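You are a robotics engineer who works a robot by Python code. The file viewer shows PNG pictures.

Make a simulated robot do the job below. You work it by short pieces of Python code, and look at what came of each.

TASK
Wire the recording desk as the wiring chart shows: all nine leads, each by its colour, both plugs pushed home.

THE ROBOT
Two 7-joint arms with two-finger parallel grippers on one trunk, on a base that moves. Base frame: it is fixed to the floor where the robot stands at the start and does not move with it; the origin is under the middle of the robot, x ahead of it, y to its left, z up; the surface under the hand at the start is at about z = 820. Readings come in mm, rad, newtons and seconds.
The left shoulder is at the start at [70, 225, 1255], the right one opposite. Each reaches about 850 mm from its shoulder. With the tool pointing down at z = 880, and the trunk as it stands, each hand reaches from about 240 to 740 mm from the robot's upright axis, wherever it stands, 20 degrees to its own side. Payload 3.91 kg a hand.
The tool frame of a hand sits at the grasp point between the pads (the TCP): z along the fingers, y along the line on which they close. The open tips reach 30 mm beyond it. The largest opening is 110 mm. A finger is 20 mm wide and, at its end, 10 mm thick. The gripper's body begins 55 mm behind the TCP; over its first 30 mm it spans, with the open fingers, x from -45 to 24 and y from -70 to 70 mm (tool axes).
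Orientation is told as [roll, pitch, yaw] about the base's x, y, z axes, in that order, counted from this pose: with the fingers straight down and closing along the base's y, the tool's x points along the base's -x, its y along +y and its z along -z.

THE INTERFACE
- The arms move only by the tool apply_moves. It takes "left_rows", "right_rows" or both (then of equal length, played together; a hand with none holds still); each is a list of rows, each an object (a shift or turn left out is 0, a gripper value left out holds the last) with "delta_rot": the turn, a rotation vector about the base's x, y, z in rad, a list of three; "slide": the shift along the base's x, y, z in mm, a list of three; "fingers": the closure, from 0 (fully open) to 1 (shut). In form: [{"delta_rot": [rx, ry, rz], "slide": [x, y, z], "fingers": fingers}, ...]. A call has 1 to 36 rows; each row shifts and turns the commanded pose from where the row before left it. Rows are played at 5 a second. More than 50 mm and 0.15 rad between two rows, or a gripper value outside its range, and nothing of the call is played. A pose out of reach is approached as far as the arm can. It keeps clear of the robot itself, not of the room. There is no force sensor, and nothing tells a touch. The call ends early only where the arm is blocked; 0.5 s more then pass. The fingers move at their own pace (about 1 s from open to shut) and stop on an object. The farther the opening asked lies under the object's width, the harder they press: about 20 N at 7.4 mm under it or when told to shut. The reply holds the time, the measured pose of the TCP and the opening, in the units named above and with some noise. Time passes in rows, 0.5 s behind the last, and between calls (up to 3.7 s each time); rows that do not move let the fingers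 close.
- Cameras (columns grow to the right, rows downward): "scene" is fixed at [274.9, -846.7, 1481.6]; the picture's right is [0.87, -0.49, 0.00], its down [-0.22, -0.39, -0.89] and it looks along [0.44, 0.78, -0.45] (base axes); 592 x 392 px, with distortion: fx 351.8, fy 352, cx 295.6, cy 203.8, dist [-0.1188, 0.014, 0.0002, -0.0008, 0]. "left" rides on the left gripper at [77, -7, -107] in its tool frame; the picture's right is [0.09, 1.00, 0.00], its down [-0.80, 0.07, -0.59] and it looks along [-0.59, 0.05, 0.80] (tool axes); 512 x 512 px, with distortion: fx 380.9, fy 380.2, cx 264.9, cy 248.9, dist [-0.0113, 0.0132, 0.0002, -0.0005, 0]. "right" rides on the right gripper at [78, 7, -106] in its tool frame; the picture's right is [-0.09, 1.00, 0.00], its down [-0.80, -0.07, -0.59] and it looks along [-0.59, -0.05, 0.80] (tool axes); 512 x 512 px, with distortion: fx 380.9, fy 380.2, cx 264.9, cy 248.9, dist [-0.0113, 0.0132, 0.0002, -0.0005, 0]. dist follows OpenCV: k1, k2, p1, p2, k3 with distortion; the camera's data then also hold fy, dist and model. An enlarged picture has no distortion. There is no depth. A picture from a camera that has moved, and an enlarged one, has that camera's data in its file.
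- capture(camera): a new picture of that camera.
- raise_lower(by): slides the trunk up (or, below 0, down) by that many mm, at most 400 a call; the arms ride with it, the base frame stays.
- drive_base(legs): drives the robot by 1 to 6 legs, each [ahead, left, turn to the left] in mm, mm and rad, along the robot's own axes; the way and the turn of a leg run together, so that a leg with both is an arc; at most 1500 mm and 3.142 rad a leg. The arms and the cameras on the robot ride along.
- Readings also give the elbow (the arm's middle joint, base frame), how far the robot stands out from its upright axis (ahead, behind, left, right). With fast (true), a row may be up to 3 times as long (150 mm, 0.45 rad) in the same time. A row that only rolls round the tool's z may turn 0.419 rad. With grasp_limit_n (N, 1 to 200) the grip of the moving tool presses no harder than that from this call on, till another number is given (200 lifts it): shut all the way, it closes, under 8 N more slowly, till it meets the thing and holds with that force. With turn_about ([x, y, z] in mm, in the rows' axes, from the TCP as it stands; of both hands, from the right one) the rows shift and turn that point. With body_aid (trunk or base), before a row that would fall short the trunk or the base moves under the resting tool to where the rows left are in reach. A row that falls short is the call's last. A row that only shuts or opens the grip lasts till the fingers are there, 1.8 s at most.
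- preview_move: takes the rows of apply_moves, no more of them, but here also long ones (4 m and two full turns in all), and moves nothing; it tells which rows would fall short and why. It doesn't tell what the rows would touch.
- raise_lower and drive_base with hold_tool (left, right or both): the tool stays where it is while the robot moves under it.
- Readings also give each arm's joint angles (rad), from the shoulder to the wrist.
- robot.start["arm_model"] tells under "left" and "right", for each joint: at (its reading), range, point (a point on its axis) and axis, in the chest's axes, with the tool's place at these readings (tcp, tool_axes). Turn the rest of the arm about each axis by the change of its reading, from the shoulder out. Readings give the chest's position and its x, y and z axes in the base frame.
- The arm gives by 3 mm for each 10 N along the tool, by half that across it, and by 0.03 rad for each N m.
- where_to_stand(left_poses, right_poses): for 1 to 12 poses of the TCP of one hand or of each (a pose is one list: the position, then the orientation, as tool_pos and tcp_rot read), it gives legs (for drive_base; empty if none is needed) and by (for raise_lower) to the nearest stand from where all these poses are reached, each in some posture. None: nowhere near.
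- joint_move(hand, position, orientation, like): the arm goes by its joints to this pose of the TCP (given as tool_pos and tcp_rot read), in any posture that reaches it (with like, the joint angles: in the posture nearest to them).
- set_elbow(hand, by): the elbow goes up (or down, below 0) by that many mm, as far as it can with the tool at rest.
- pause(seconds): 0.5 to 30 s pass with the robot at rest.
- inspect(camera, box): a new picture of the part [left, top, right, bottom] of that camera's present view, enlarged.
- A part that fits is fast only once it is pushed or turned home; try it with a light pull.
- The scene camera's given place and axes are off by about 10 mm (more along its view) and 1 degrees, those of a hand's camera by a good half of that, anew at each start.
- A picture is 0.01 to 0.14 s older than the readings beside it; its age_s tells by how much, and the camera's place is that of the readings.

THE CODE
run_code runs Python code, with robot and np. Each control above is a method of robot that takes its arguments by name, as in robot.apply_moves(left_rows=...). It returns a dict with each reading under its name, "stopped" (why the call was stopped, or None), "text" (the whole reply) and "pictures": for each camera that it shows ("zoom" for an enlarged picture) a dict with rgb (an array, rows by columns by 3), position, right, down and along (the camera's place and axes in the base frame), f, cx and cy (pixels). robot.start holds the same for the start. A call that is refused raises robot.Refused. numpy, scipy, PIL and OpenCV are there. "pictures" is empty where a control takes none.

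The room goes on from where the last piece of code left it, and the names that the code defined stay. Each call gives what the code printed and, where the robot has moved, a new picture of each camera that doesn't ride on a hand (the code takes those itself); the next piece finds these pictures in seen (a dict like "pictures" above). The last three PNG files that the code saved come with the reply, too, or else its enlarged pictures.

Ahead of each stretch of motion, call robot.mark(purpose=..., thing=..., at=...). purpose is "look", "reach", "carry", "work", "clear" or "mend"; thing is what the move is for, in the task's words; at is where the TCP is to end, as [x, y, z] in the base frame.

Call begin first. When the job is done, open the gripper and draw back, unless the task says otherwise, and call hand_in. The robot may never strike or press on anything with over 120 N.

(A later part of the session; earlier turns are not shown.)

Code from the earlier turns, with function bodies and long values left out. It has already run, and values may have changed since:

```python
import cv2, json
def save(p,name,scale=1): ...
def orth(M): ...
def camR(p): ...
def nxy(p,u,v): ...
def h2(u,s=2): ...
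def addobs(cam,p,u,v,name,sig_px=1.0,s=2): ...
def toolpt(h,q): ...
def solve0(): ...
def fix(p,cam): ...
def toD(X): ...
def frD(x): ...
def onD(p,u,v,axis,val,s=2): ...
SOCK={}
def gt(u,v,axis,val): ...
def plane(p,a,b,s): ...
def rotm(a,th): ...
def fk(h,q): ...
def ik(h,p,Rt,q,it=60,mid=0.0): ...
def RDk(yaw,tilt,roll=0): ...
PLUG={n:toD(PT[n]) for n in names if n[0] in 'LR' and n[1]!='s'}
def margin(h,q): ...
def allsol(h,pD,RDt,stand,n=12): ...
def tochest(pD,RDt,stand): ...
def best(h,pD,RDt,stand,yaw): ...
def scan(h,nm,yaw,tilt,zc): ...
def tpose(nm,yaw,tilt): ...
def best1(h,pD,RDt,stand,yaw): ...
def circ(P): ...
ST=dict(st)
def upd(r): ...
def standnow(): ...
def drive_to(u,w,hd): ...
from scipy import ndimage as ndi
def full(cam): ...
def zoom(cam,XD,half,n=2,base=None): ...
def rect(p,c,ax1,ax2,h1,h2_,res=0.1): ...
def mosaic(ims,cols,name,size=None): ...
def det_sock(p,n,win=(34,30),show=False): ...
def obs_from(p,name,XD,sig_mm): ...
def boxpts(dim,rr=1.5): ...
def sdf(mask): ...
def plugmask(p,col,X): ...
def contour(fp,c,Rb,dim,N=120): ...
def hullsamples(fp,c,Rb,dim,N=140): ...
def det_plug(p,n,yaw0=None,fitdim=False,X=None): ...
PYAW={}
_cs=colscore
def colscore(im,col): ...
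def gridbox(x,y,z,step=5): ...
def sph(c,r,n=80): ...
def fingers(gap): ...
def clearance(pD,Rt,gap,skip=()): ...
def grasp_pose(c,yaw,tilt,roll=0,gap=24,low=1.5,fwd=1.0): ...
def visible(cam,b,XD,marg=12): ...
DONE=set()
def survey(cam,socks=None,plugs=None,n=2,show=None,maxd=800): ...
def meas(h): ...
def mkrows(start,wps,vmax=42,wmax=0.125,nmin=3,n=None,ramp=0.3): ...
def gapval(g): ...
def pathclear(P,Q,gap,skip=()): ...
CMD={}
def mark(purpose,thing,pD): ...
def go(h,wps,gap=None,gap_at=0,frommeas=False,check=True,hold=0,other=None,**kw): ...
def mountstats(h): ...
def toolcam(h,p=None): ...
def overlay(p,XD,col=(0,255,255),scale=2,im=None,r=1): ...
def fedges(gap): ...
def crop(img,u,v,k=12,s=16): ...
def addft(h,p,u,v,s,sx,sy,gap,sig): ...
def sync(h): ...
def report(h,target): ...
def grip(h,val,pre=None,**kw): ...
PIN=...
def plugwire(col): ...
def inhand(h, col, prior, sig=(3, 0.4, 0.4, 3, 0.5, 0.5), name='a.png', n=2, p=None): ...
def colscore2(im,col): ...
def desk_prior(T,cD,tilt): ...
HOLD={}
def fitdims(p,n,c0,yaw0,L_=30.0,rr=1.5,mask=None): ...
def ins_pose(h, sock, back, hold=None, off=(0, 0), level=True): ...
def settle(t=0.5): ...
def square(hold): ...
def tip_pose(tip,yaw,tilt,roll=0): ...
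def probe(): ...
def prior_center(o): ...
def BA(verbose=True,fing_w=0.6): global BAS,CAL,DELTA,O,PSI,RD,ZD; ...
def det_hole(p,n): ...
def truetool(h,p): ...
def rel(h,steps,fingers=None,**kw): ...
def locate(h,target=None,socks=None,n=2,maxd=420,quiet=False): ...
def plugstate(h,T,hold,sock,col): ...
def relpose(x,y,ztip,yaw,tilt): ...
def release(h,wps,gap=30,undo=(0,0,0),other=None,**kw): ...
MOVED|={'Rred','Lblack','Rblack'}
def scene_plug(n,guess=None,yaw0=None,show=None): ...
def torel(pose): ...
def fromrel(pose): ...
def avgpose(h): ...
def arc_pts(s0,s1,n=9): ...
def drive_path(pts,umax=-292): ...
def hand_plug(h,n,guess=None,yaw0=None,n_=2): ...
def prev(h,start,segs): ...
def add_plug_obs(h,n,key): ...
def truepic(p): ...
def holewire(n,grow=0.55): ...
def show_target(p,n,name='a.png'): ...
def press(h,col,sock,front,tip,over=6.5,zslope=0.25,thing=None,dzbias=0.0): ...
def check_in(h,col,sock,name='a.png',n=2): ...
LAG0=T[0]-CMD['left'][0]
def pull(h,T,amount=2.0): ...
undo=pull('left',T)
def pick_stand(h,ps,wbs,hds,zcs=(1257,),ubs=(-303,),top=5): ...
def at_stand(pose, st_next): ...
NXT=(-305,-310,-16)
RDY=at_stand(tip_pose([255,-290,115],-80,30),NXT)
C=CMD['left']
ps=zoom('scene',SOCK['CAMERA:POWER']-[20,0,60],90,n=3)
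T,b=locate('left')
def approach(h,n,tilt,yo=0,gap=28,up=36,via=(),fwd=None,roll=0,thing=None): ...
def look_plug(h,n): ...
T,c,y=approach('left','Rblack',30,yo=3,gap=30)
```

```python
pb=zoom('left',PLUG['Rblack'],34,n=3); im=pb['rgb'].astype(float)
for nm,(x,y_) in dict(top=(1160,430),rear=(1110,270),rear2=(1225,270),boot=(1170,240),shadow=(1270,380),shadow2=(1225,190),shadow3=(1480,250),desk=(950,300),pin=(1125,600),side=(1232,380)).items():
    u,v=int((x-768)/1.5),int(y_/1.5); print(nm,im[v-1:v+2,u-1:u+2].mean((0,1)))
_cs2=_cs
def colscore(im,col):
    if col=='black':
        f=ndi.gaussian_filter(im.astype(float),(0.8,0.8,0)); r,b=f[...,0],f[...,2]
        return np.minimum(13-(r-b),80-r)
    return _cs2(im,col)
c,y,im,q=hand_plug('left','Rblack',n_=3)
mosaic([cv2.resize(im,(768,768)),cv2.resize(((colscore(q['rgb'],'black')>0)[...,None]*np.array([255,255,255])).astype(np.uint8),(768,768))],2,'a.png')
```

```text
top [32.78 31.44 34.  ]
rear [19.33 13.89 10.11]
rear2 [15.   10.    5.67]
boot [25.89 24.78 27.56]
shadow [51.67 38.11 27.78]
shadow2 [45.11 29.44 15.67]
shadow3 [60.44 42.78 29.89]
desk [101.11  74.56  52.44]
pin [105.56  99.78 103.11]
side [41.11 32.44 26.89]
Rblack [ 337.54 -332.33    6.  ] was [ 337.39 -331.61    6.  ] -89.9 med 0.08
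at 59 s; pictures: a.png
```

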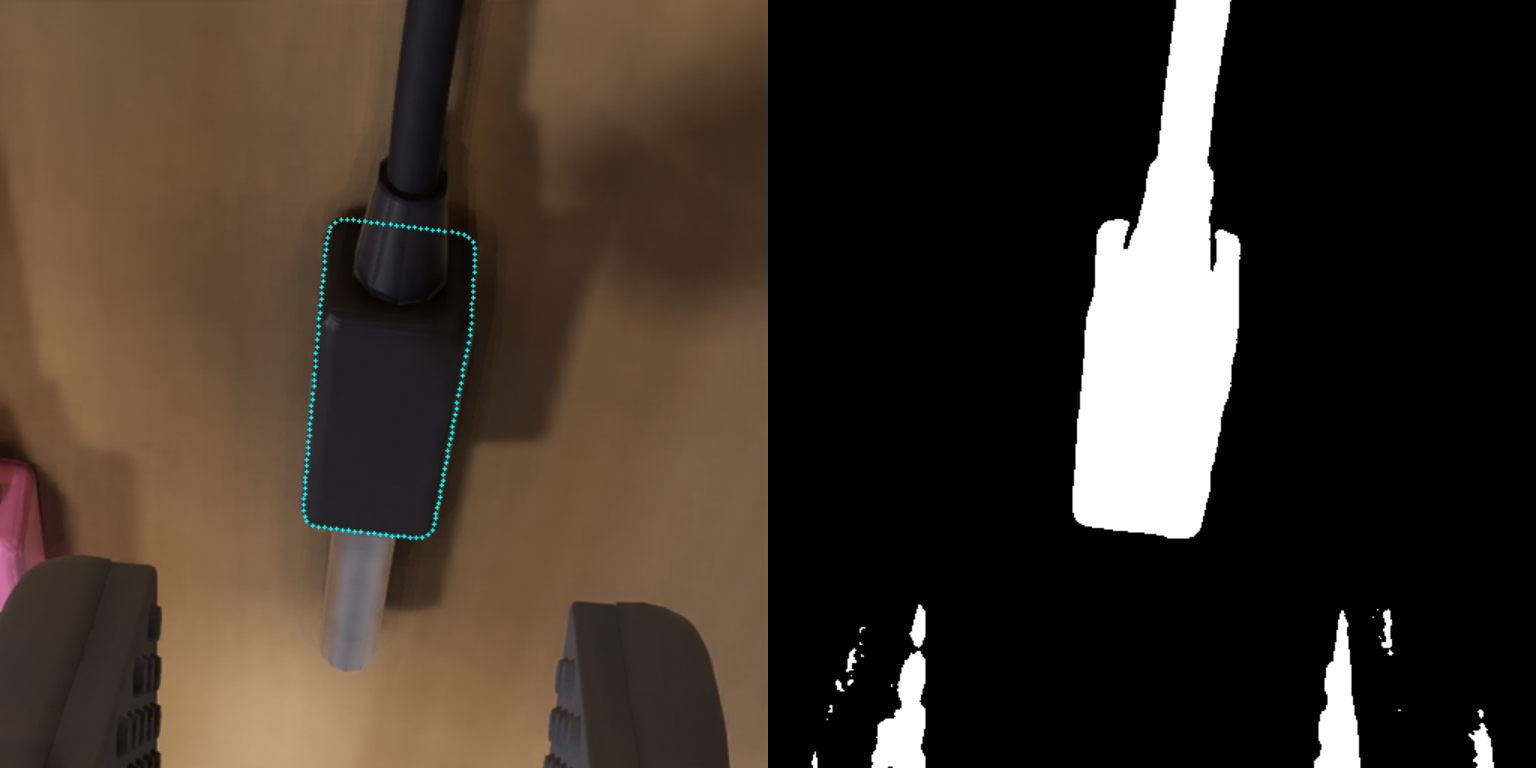

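```python
TILT={}
def take(h,n,T,c,y,tilt,yo=0,gap=28,fwd=None,roll=0,low=1.3,side=0.0):
    fwd=(1.5 if tilt<35 else 2) if fwd is None else fwd
    PLUG[n]=c; PYAW[n]=y; MOVED.add(n); TILT[h]=tilt
    a=np.radians(y+yo); G=grasp_pose(c+side*np.array([-np.sin(a),np.cos(a),0]),y+yo,tilt,roll,gap=gap,low=low,fwd=fwd)
    rows,P,Q=mkrows(T,[(G[0]+[0,0,16],G[1]),G],vmax=15); print(pathclear(P,Q,gap,skip=('desk',)))
    rows+=[dict(slide=[0,0,0]),dict(fingers=1.0)]
    r=upd(robot.apply_moves(**{h+'_rows':rows})); CMD[h]=G; print('t',ST['time'],'gap',ST[h+'_finger_gap'])
    return held(h,n,c,tilt)
def held(h,n,c,tilt):
    T,b=locate(h); pri=desk_prior(T,np.array([c[0],c[1],6.0]),tilt)
    Hh,p1=inhand(h,n[1:],pri,sig=(2,.4,.5,3,1.0,.5)); HOLD[h]=square(Hh); CMD[h]=T; HPIC[h]=p1
    print('tip ahead of plug centre %.1f, above %.1f'%(Hh[1][:,0]@([0,0,30]-Hh[0]),Hh[1][:,2]@([0,0,30]-Hh[0])))
    return T
HPIC={}
T=take('left','Rblack',T,c,y,30,yo=3,gap=30)
```

```text
(('body:mixer', 9.2), 4)
t 60.6 gap 12.0
locate [('MIXER:SPEAKER', [0.0, -0.0])] [] shift [ 0.08  0.05 -0.04] sd [0.31 0.57 0.29] true-cmd [1.16 1.84 0.54]
inhand shift [ 0.38 -0.17 -0.27 -0.54  0.58  0.19] c [ 0.25 -0.17 31.29] med 0.23
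tip ahead of plug centre -0.4, above 1.2
at 61 s; pictures: scene, a.png
```

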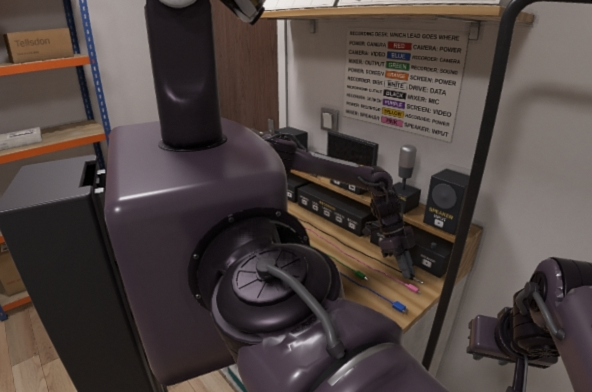

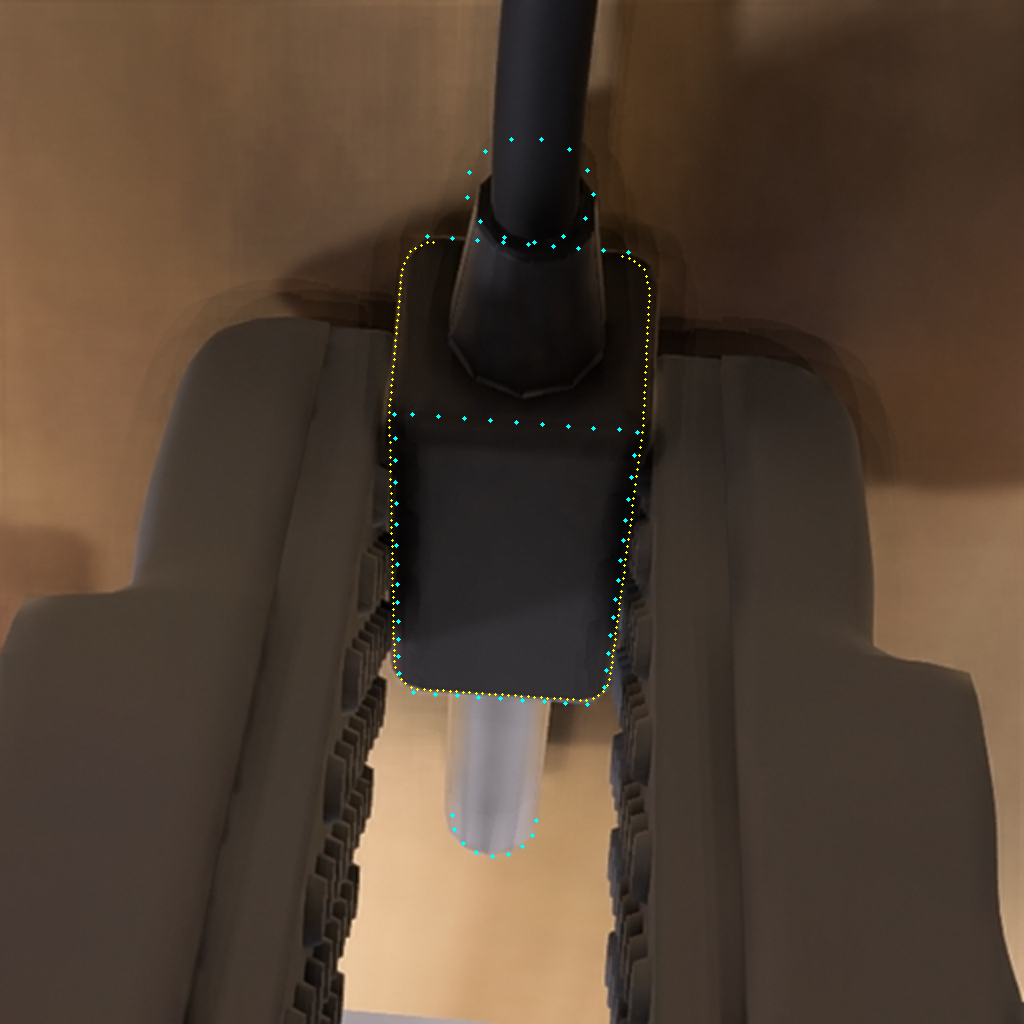

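```python
def carry(h,col,sock,via,stand_off=12,name='a.png',**kw):
    PRE=ins_pose(h,sock,PIN[col][0]+stand_off); wps=list(via)+[PRE]
    _,P,Q=mkrows(CMD[h],wps,**kw); c,Rb=HOLD[h]; pins=P+Q@(c+(15+PIN[col][0])*Rb[:,0])
    print('path',pathclear(P,Q,13,skip=('desk',)),'pin max u',pins[:,0].max().round(1),'min z',(P+30*Q[:,:,2])[:,2].min().round(1))
    mark('carry',f'{col} lead, plug to {sock}',ins_pose(h,sock,0)[0])
    go(h,wps,hold=2,**kw)
    return aim(h,col,sock,name)
def aim(h,col,sock,name='a.png'):
    global LAG0
    T,b=locate(h)
    H2,p2=inhand(h,col,HOLD[h],sig=(.7,.4,.7,3,1.5,.5),name=None); front,tip=plugstate(h,T,H2,sock,col); LAG0=T[0]-CMD[h][0]
    q=truepic(p2); im=overlay(q,holewire(sock),col=(255,0,255),r=2); overlay(q,(plugwire(col)@H2[1].T+H2[0])@T[1].T+T[0],im=im,r=2)
    mosaic([cv2.resize(b['rgb'],(1024,1024),interpolation=cv2.INTER_CUBIC)[:,212:812],im[:,150:874]],2,name)
    return T,H2,front,tip,p2
T,H2,front,tip,p2=carry('left','black','MIXER:MIC',[tip_pose([335,-322,28],-76,30)])
```

```text
path (('body:mixer', 8.0), 0) pin max u 388.0 min z 7.0
left 19 rows t 64.6 err [ 0.31 -2.76  0.91] [ 0.1   0.21 -0.19] gap 12.0 q [ 1.06  0.72 -1.3   1.52 -1.06 -0.79  2.34]
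locate [('MIXER:OUTPUT', [0.2, 0.6]), ('MIXER:MIC', [-0.9, 0.4]), ('MIXER:SPEAKER', [0.3, -0.8])] [] shift [-0.07 -0.2  -0.69] sd [0.24 0.2  0.2 ] true-cmd [-0.81 -1.8  -0.56]
inhand shift [ 0.34  0.11  0.07 -0.3  -0.59  0.01] c [-0.09 -0.06 31.41] med 0.53
front [-42.57  -1.7   -0.45] pin tip [-12.57  -1.77  -0.26] yaw -0.1 pitch(up) 0.4 roll -0.2
at 65 s; pictures: scene, a.png
```

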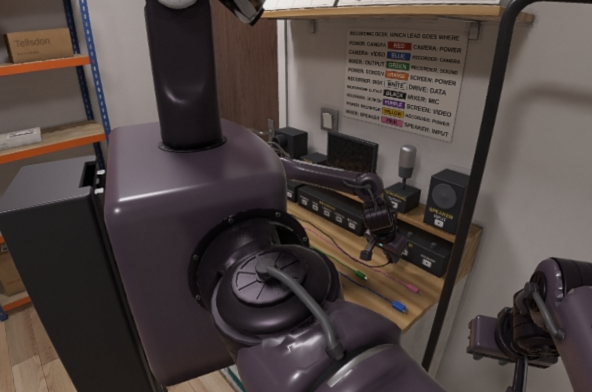

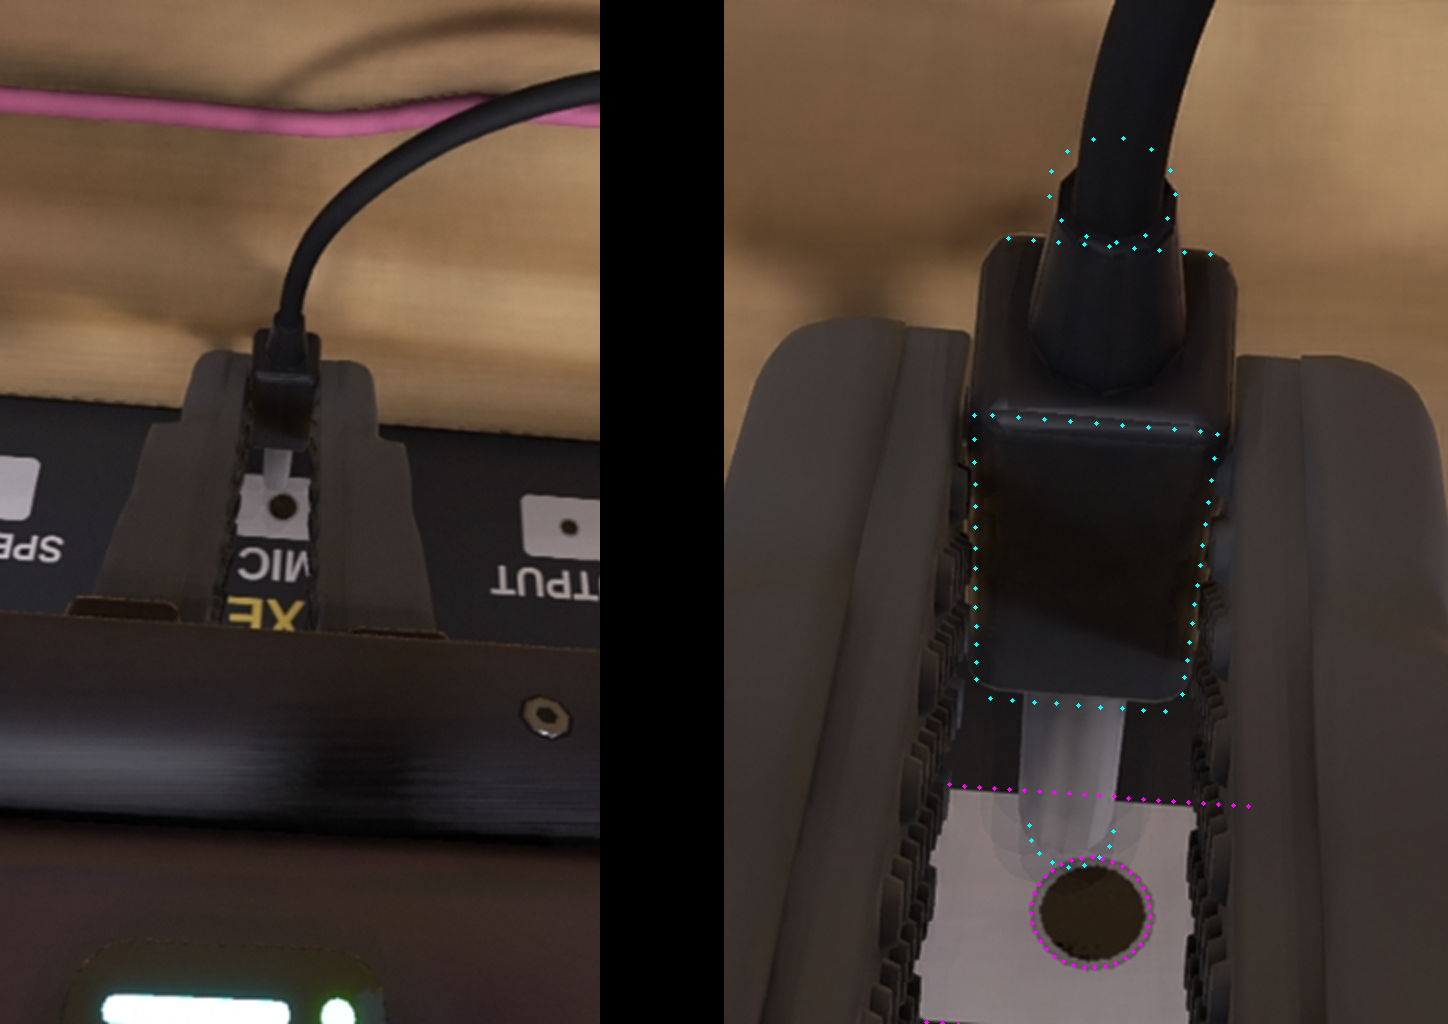

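```python
front,tip=plugstate('left',T,HOLD['left'],'MIXER:MIC','black')
r=press('left','black','MIXER:MIC',front,tip,over=7.0)
T,H3,f,p3=check_in('left','black','MIXER:MIC'); f,_=plugstate('left',T,HOLD['left'],'MIXER:MIC','black'); print('lag',T[0]-CMD['left'][0]-LAG0)
```

```text
front [-42.91  -1.81  -0.68] pin tip [-12.91  -1.89  -0.8 ] yaw -0.1 pitch(up) -0.2 roll 0.1
t 67.2 gap 11.9 read-cmd [-5.91 -1.71  1.39]
locate [('MIXER:OUTPUT', [-0.1, -0.2]), ('MIXER:SPEAKER', [-0.1, 0.3])] [('MIXER:MIC', None)] shift [ 0.4  -0.58  0.49] sd [0.15 0.18 0.15] true-cmd [-6.05 -1.57  1.11]
inhand shift [-0.72  0.39 -0.11  0.7  -0.37 -0.17] c [ 0.92  0.22 31.02] med 0.42
front [ 0.36  0.65 -0.2 ] pin tip [30.36  0.44 -0.32] yaw -0.4 pitch(up) -0.2 roll 1.0
front [ 1.08  0.3  -0.2 ] pin tip [31.08  0.18 -0.51] yaw -0.2 pitch(up) -0.6 roll 0.3
lag [-5.24  0.24  1.67]
at 67 s; pictures: scene, a.png
```

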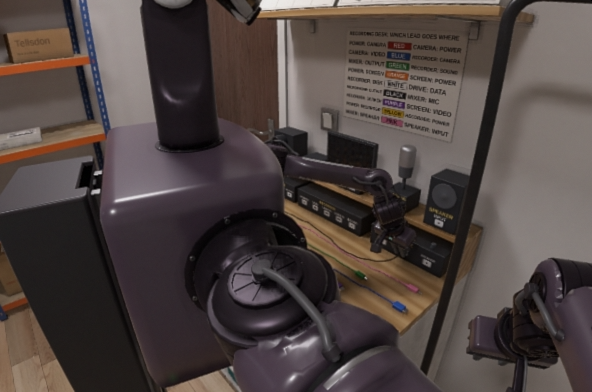

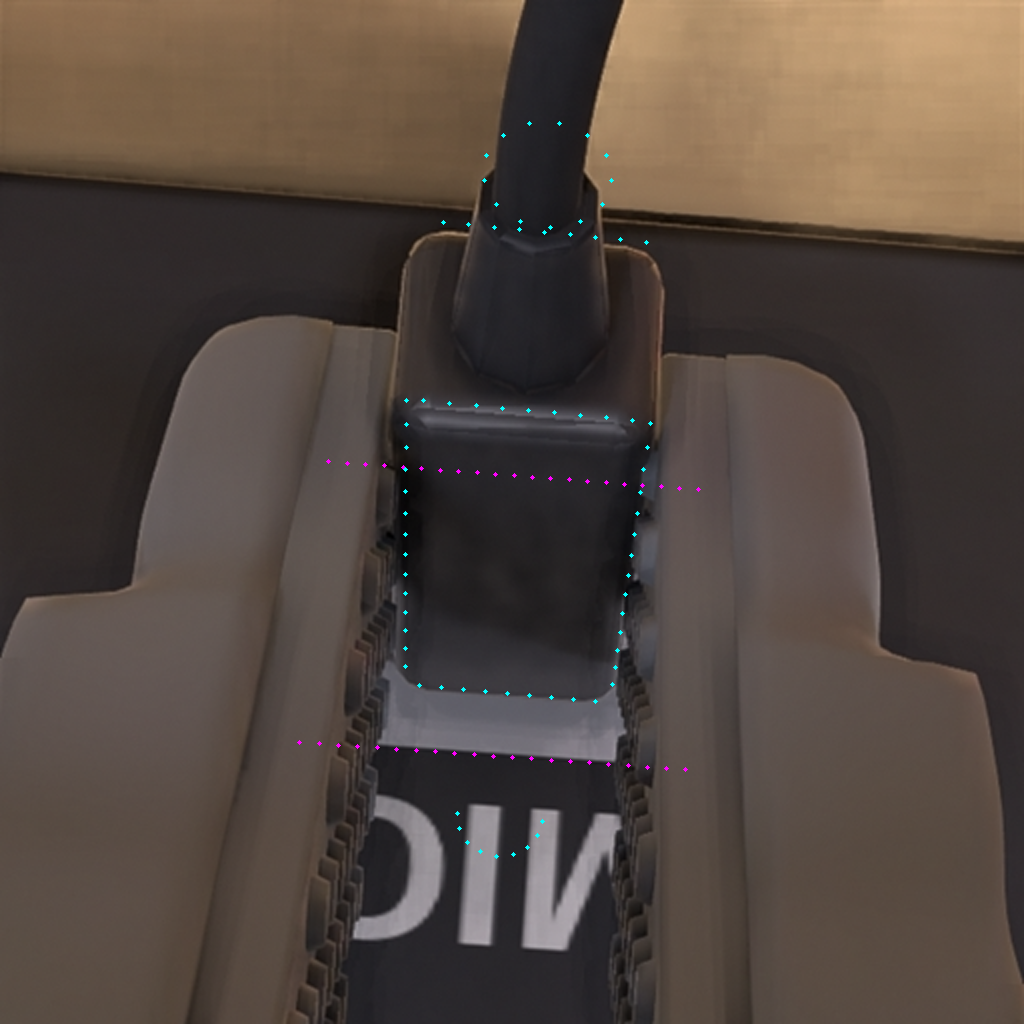

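```python
def firm(h,col,sock,T,extra=1.8):
    m0=meas(h)[0]; rel(h,[(extra,0,-0.25*extra),(0,0,0)]); dm=meas(h)[0]-m0
    T2,b=locate(h,quiet=True); c,Rb=HOLD[h]; f=lambda T_:T_[0]+T_[1]@(c+15*Rb[:,0])
    print('extra press: reading moved',dm,'seen',f(T2)-f(T),'lag',T2[0]-CMD[h][0]-LAG0); return T2,dm[0],(f(T2)-f(T))[0]
def pulltest(h,col,sock,T):
    undo=pull(h,T); T2,b=locate(h,quiet=True); c,Rb=HOLD[h]; f=lambda T_:T_[0]+T_[1]@(c+15*Rb[:,0])
    print('after pull seen',f(T2)-f(T),'lag',T2[0]-CMD[h][0]-LAG0)
    p=zoom(h,T2[0]+T2[1]@(c+3*Rb[:,0]),28,n=1); return T2,undo,p
T,a1,a2=firm('left','black','MIXER:MIC',T)
if max(a1,a2)<0.35:
    T,undo,p5=pulltest('left','black','MIXER:MIC',T); mosaic([p3['rgb'],p5['rgb']],2,'a.png')
```

```text
t 67.8 gap 12.0 read-cmd [-7.73 -1.8   1.74]
extra press: reading moved [-0.02 -0.1  -0.1 ] seen [ 0.03 -0.05 -0.08] lag [-6.95  0.19  2.1 ]
t 68.7 gap 11.9 read-cmd [ 1.13 -1.78 -0.84]
pull [-8.95  0.    2.29] reading moved [-0.1   0.02 -0.3 ]
after pull seen [-0.01 -0.01 -0.1 ] lag [ 1.74  0.23 -0.56]
at 69 s; pictures: scene, a.png
```

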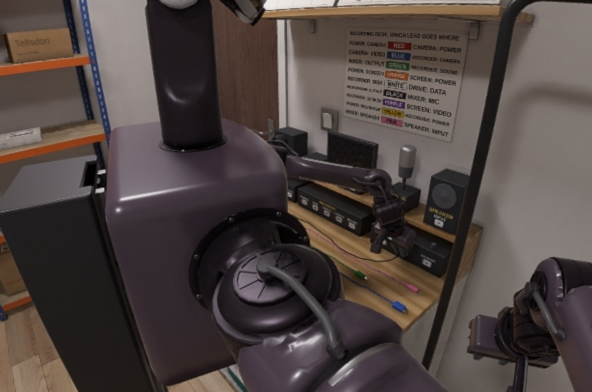

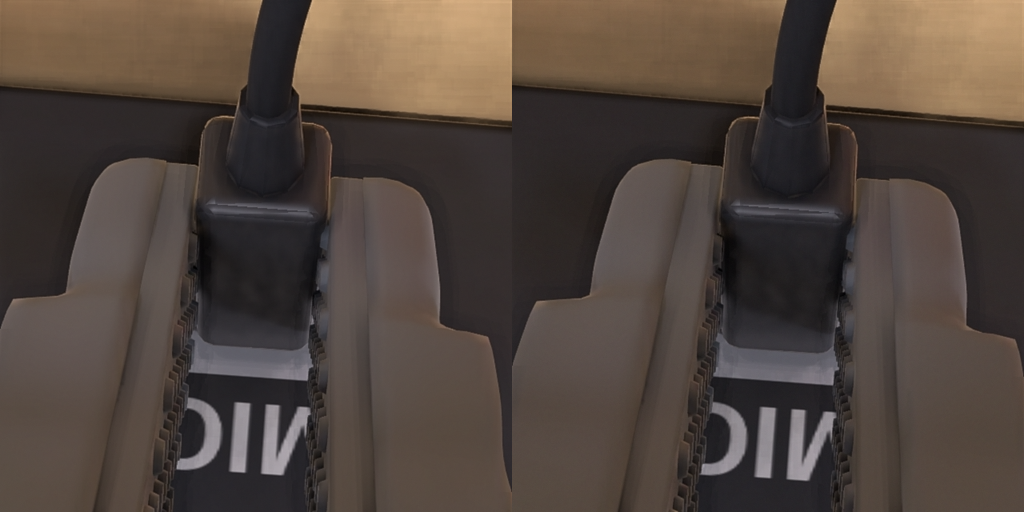

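```python
def pre_pose(n,tilt,yo=0,gap=28,up=36,fwd=None,roll=0):
    fwd=(1.5 if tilt<35 else 2) if fwd is None else fwd
    G=grasp_pose(PLUG[n],PYAW[n]+yo,tilt,roll,gap=gap,low=1.3,fwd=fwd)
    ax=np.array([np.cos(np.radians(PYAW[n]+yo)),np.sin(np.radians(PYAW[n]+yo)),0])
    return (G[0]+[0,0,up]-8*ax,G[1]),G
def let_go(h,col,sock,undo,gap=30,up=(-20,0,42)):
    DONE.add(sock); C=CMD[h]; W=(C[0]+undo+up,C[1]); mark('clear',f'{col} lead, plug in {sock}',W[0]); return W
old=PLUG['Rpink'].copy(); im=scene_plug('Rpink'); print('moved',PLUG['Rpink']-old)
pre,G=pre_pose('Rpink',30,gap=30)
W=let_go('left','black','MIXER:MIC',undo)
mark('reach','pink lead, right plug',G[0])
r=release('left',[W,pre],undo=undo)
T,c,y=look_plug('left','Rpink')
```

```text
Rpink [ 298.18 -370.28    6.  ] -88.9 0.24
moved [ 0.55  0.   -0.01]
clear (('fing:mixer', 4.6), 0)
left 22 rows t 73.6 err [-1.12 -0.84 -0.2 ] gap 29.9 q [ 1.17  0.66 -1.36  1.27 -1.04  0.07  0.81]
locate [] [] shift [0. 0. 0.] sd [0.65 0.65 0.65] true-cmd [-1.54 -0.34 -0.44]
Rpink [ 297.45 -370.32    6.  ] was [ 298.18 -370.28    6.  ] -89.9 med 0.31
at 74 s; pictures: scene, a.png
```

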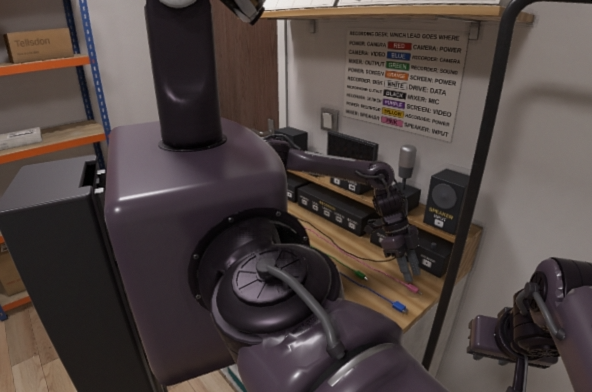

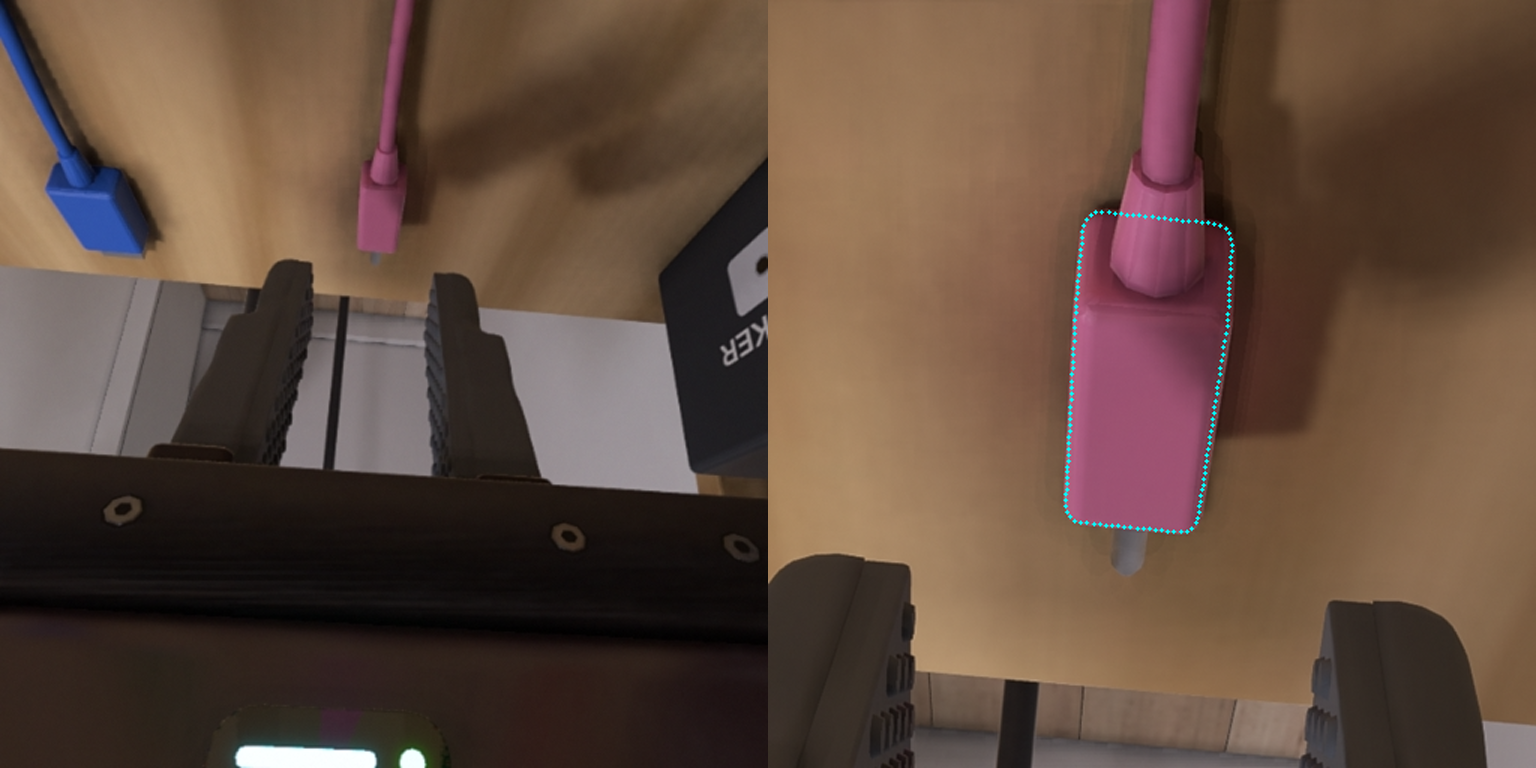

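```python
_cs3=colscore
def colscore(im,col):
    if col=='pink':
        f=ndi.gaussian_filter(im.astype(float),(0.7,0.7,0))+1; r,g,b=f[...,0],f[...,1],f[...,2]; return np.minimum(b-1.12*g,r-1.25*g)
    return _cs3(im,col)
c,y,im,q=hand_plug('left','Rpink')
T=take('left','Rpink',T,c,y,30,gap=30,fwd=2.5)
```

```text
Rpink [ 297.42 -370.31    6.  ] was [ 298.18 -370.28    6.  ] -89.8 med 0.08
(('body:mixer', 46.8), 3)
t 75.5 gap 11.9
locate [] [] shift [0. 0. 0.] sd [0.65 0.65 0.65] true-cmd [ 0.86 -0.79  0.3 ]
inhand shift [ 0.61 -0.22 -0.13  0.61  0.49  0.13] c [ 2.53 -0.22 29.3 ] med 0.16
tip ahead of plug centre 2.5, above 0.7
at 76 s; pictures: scene, a.png
```

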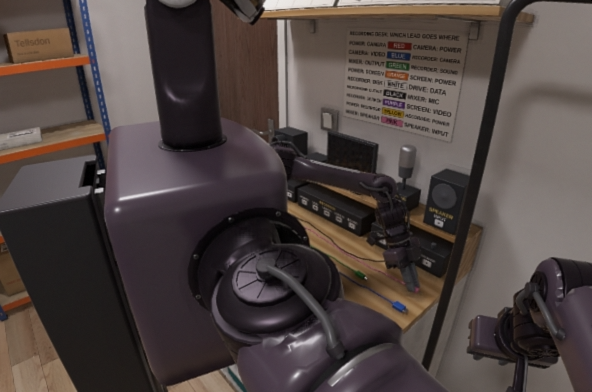

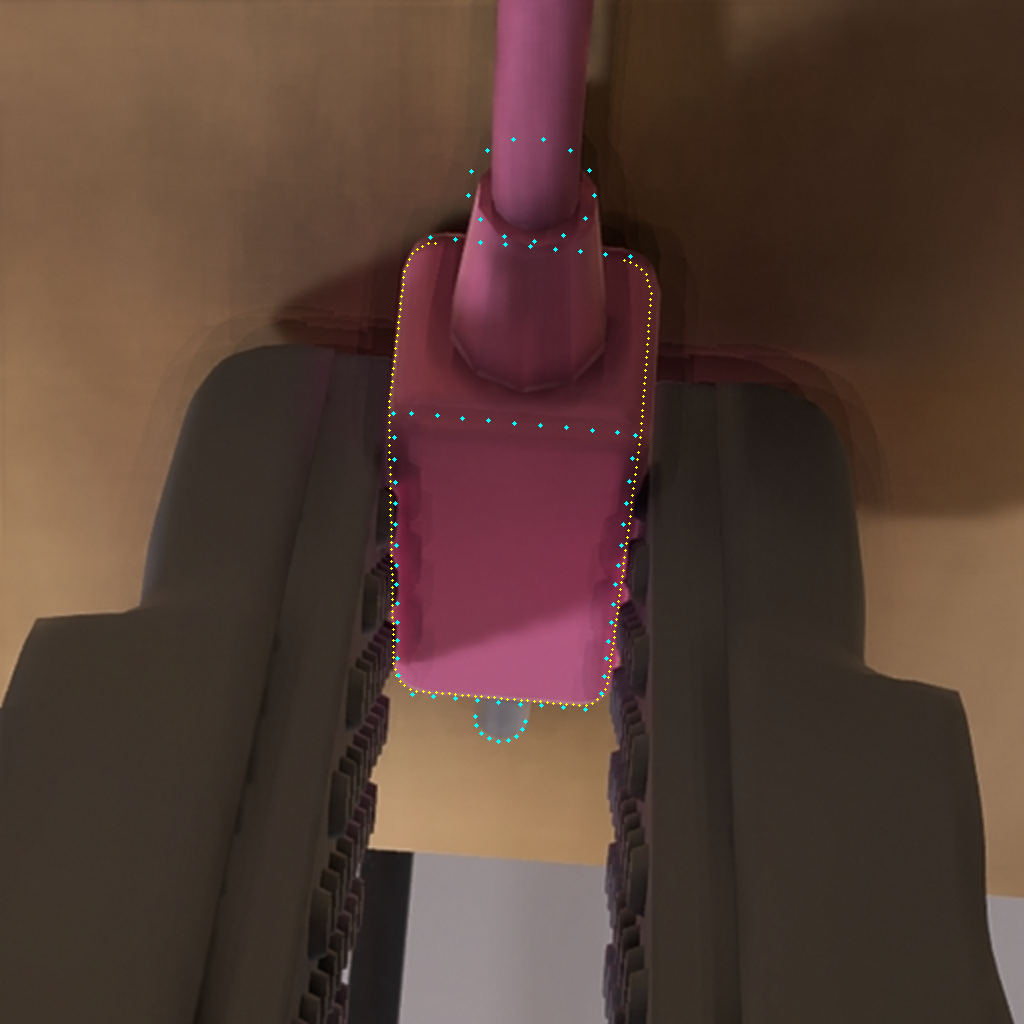

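```python
T,H2,front,tip,p2=carry('left','pink','MIXER:SPEAKER',[tip_pose([304,-368,24],-77,30)])
plugstate('left',T,HOLD['left'],'MIXER:SPEAKER','pink')
```

```text
path (('fing:mixer', 29.8), 18) pin max u 388.0 min z 6.5
left 20 rows t 79.6 err [ 0.87 -1.42  0.44] [ 0.1  -0.05 -0.25] gap 11.9 q [ 1.    0.45 -1.13  1.27 -1.05 -0.93  2.2 ]
locate [('MIXER:SPEAKER', [-0.1, 0.1])] [] shift [ 0.14 -0.1   0.31] sd [0.61 0.22 0.34] true-cmd [-0.25 -0.51 -0.05]
inhand shift [-0.42  0.27  0.07 -0.04 -0.85 -0.06] c [ 2.87  0.05 29.03] med 0.12
front [-26.64  -0.33   0.28] pin tip [-12.64  -0.4    0.5 ] yaw -0.3 pitch(up) 0.9 roll 0.0
front [-26.21  -0.59  -0.01] pin tip [-12.21  -0.64   0.01] yaw -0.2 pitch(up) 0.1 roll 0.1
at 80 s; pictures: scene, a.png
```

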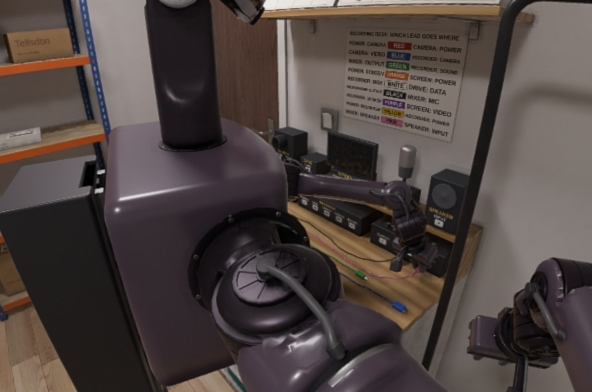

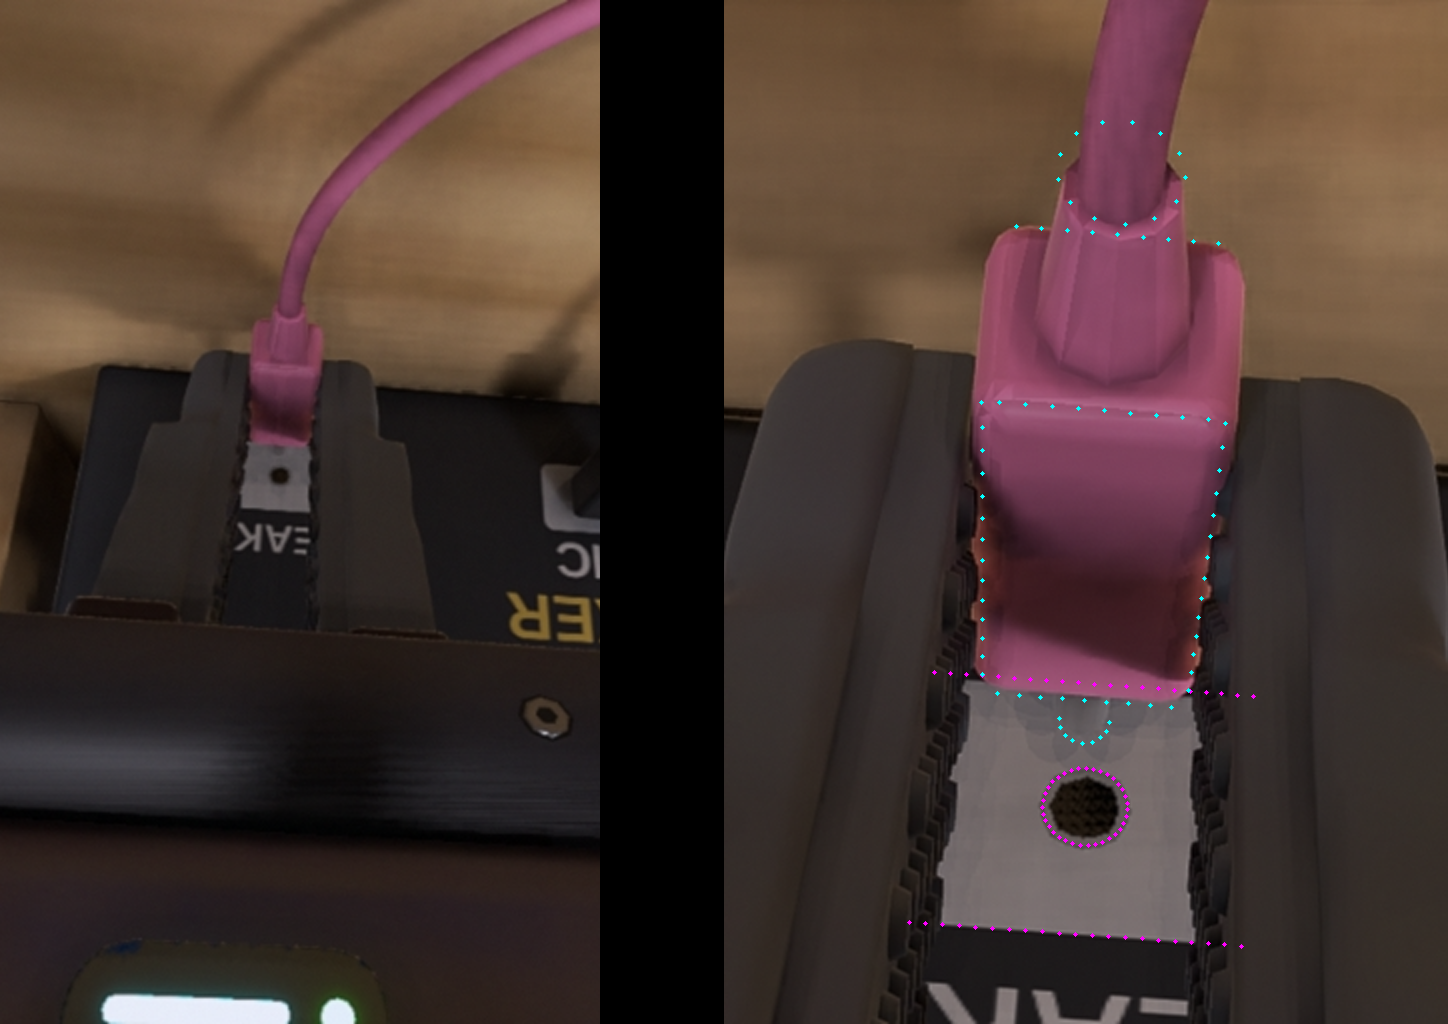

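```python
def seat(h,col,sock,T,H2,front,tip,over=6.0):
    HOLD[h]=square(H2)
    press(h,col,sock,front,tip,over=over)
    T,b=locate(h); f,t=plugstate(h,T,HOLD[h],sock,col); lag=T[0]-CMD[h][0]-LAG0; print('lag',lag)
    c,Rb=HOLD[h]; p3=zoom(h,T[0]+T[1]@(c+3*Rb[:,0]),28,n=1); ims=[p3['rgb']]; undo=None
    if f[0]>-3.0:
        for k in range(3):
            T,a1,a2=firm(h,col,sock,T)
            if a1<0.35 and a2<0.5: break
        else:
            mosaic(ims,2,'a.png'); print('STILL ADVANCING'); return T,None
        plugstate(h,T,HOLD[h],sock,col)
        T,undo,p5=pulltest(h,col,sock,T); ims.append(p5['rgb'])
    else: print('NOT IN')
    mosaic(ims,2,'a.png',(640,640)); return T,undo
def mixhold(A_,B_): return (A_[0]+B_[0])/2,orth(A_[1]+B_[1])
Hm=mixhold(H2,HOLD['left']); Hm[0][1]=H2[0][1]; front,tip=plugstate('left',T,Hm,'MIXER:SPEAKER','pink')
T,undo=seat('left','pink','MIXER:SPEAKER',T,Hm,front,tip)
```

```text
front [-26.42  -0.32   0.13] pin tip [-12.42  -0.39   0.25] yaw -0.3 pitch(up) 0.5 roll 0.1
t 81.8 gap 11.8 read-cmd [-4.44  0.13  1.66]
locate [] [('MIXER:SPEAKER', None)] shift [0. 0. 0.] sd [0.65 0.65 0.65] true-cmd [-5.36  0.26  1.6 ]
front [ 0.32  0.94 -0.01] pin tip [14.32  0.93  0.07] yaw -0.1 pitch(up) 0.4 roll 0.2
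lag [-5.11  0.77  1.65]
t 82.3 gap 11.8 read-cmd [-6.15  0.1   2.21]
extra press: reading moved [ 0.1  -0.02  0.1 ] seen [0.27 0.1  0.13] lag [-6.54  0.89  2.33]
front [0.59 1.04 0.12] pin tip [14.59  1.01  0.15] yaw -0.1 pitch(up) 0.1 roll 0.2
t 83.2 gap 11.8 read-cmd [ 2.1   0.17 -0.68]
pull [-8.54  0.    2.48] reading moved [-0.29  0.06 -0.4 ]
after pull seen [0.22 0.31 0.41] lag [ 1.93  1.23 -0.04]
at 83 s; pictures: scene, a.png
```

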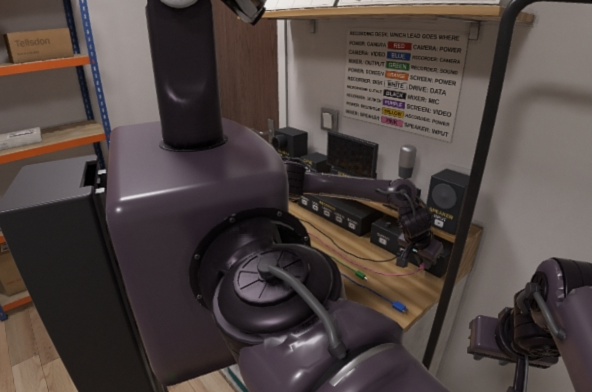

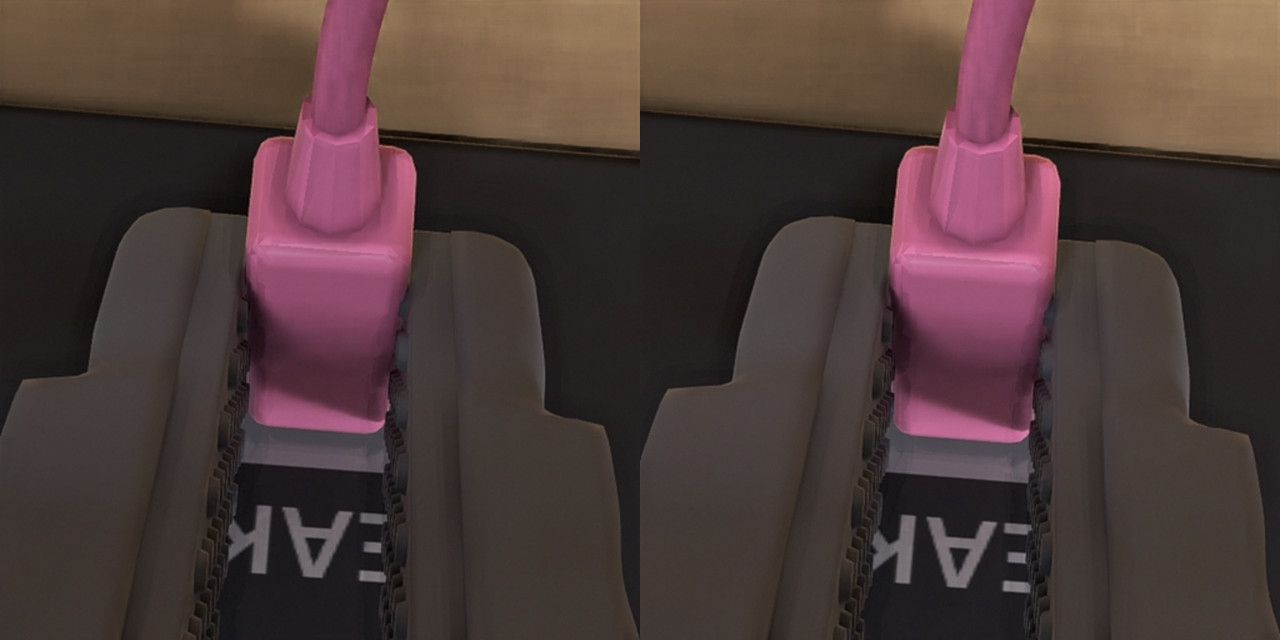

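```python
old=PLUG['Rgreen'].copy(); im=scene_plug('Rgreen'); print('moved',PLUG['Rgreen']-old)
r=robot.inspect(camera='scene',box=[285,190,455,320]); save(r['pictures']['zoom'],'a.png',2)
b=full('right'); save(b,'r.png',2)
```

```text
Rgreen [ 237.86 -232.31    6.  ] -93.4 0.25
moved [0.37 0.42 0.02]
at 83 s; pictures: a.png, r.png
```

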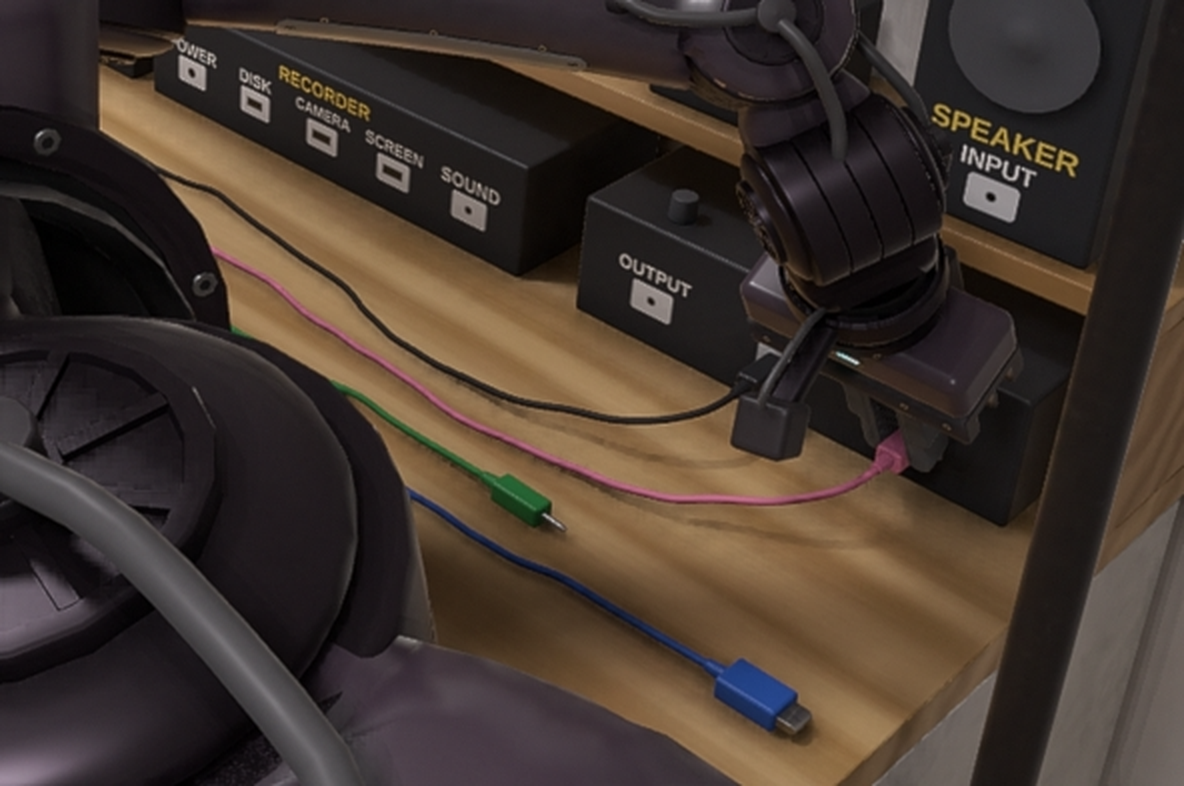

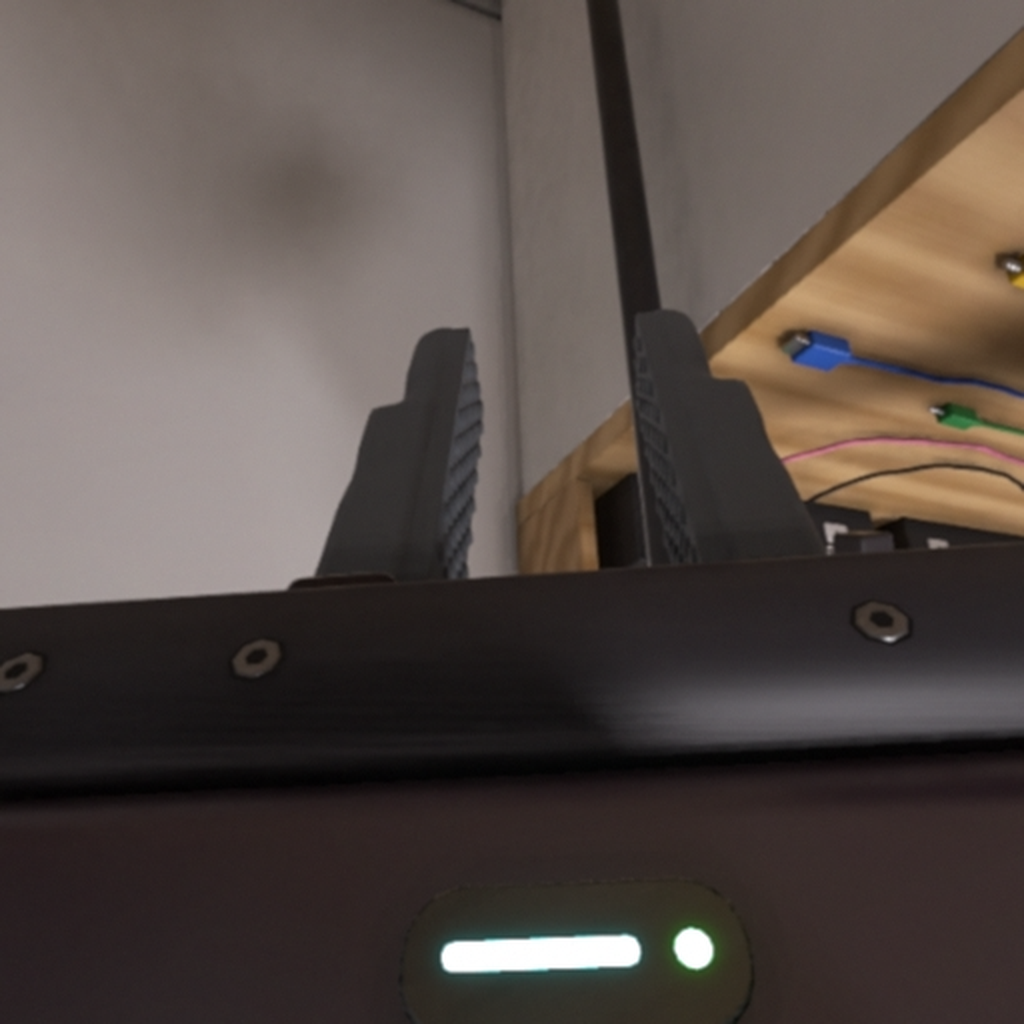

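```python
pre,G=pre_pose('Rgreen',30,gap=26)
W=let_go('left','pink','MIXER:SPEAKER',undo)
mark('reach','green lead, right plug',G[0])
r=release('left',[W,pre],undo=undo,gap=26)
T,c,y=look_plug('left','Rgreen')
```

```text
clear (('fing:mixer', 2.6), 0)
left 23 rows t 88.1 err [-0.64  0.29 -0.7 ] gap 25.9 q [ 0.93  1.08 -1.15  1.6  -1.1   0.14  0.63]
locate [] [] shift [0. 0. 0.] sd [0.65 0.65 0.65] true-cmd [-1.27  1.36 -0.21]
Rgreen [ 236.82 -231.76    6.  ] was [ 237.86 -232.31    6.  ] -93.0 med 0.23
at 88 s; pictures: scene, a.png
```

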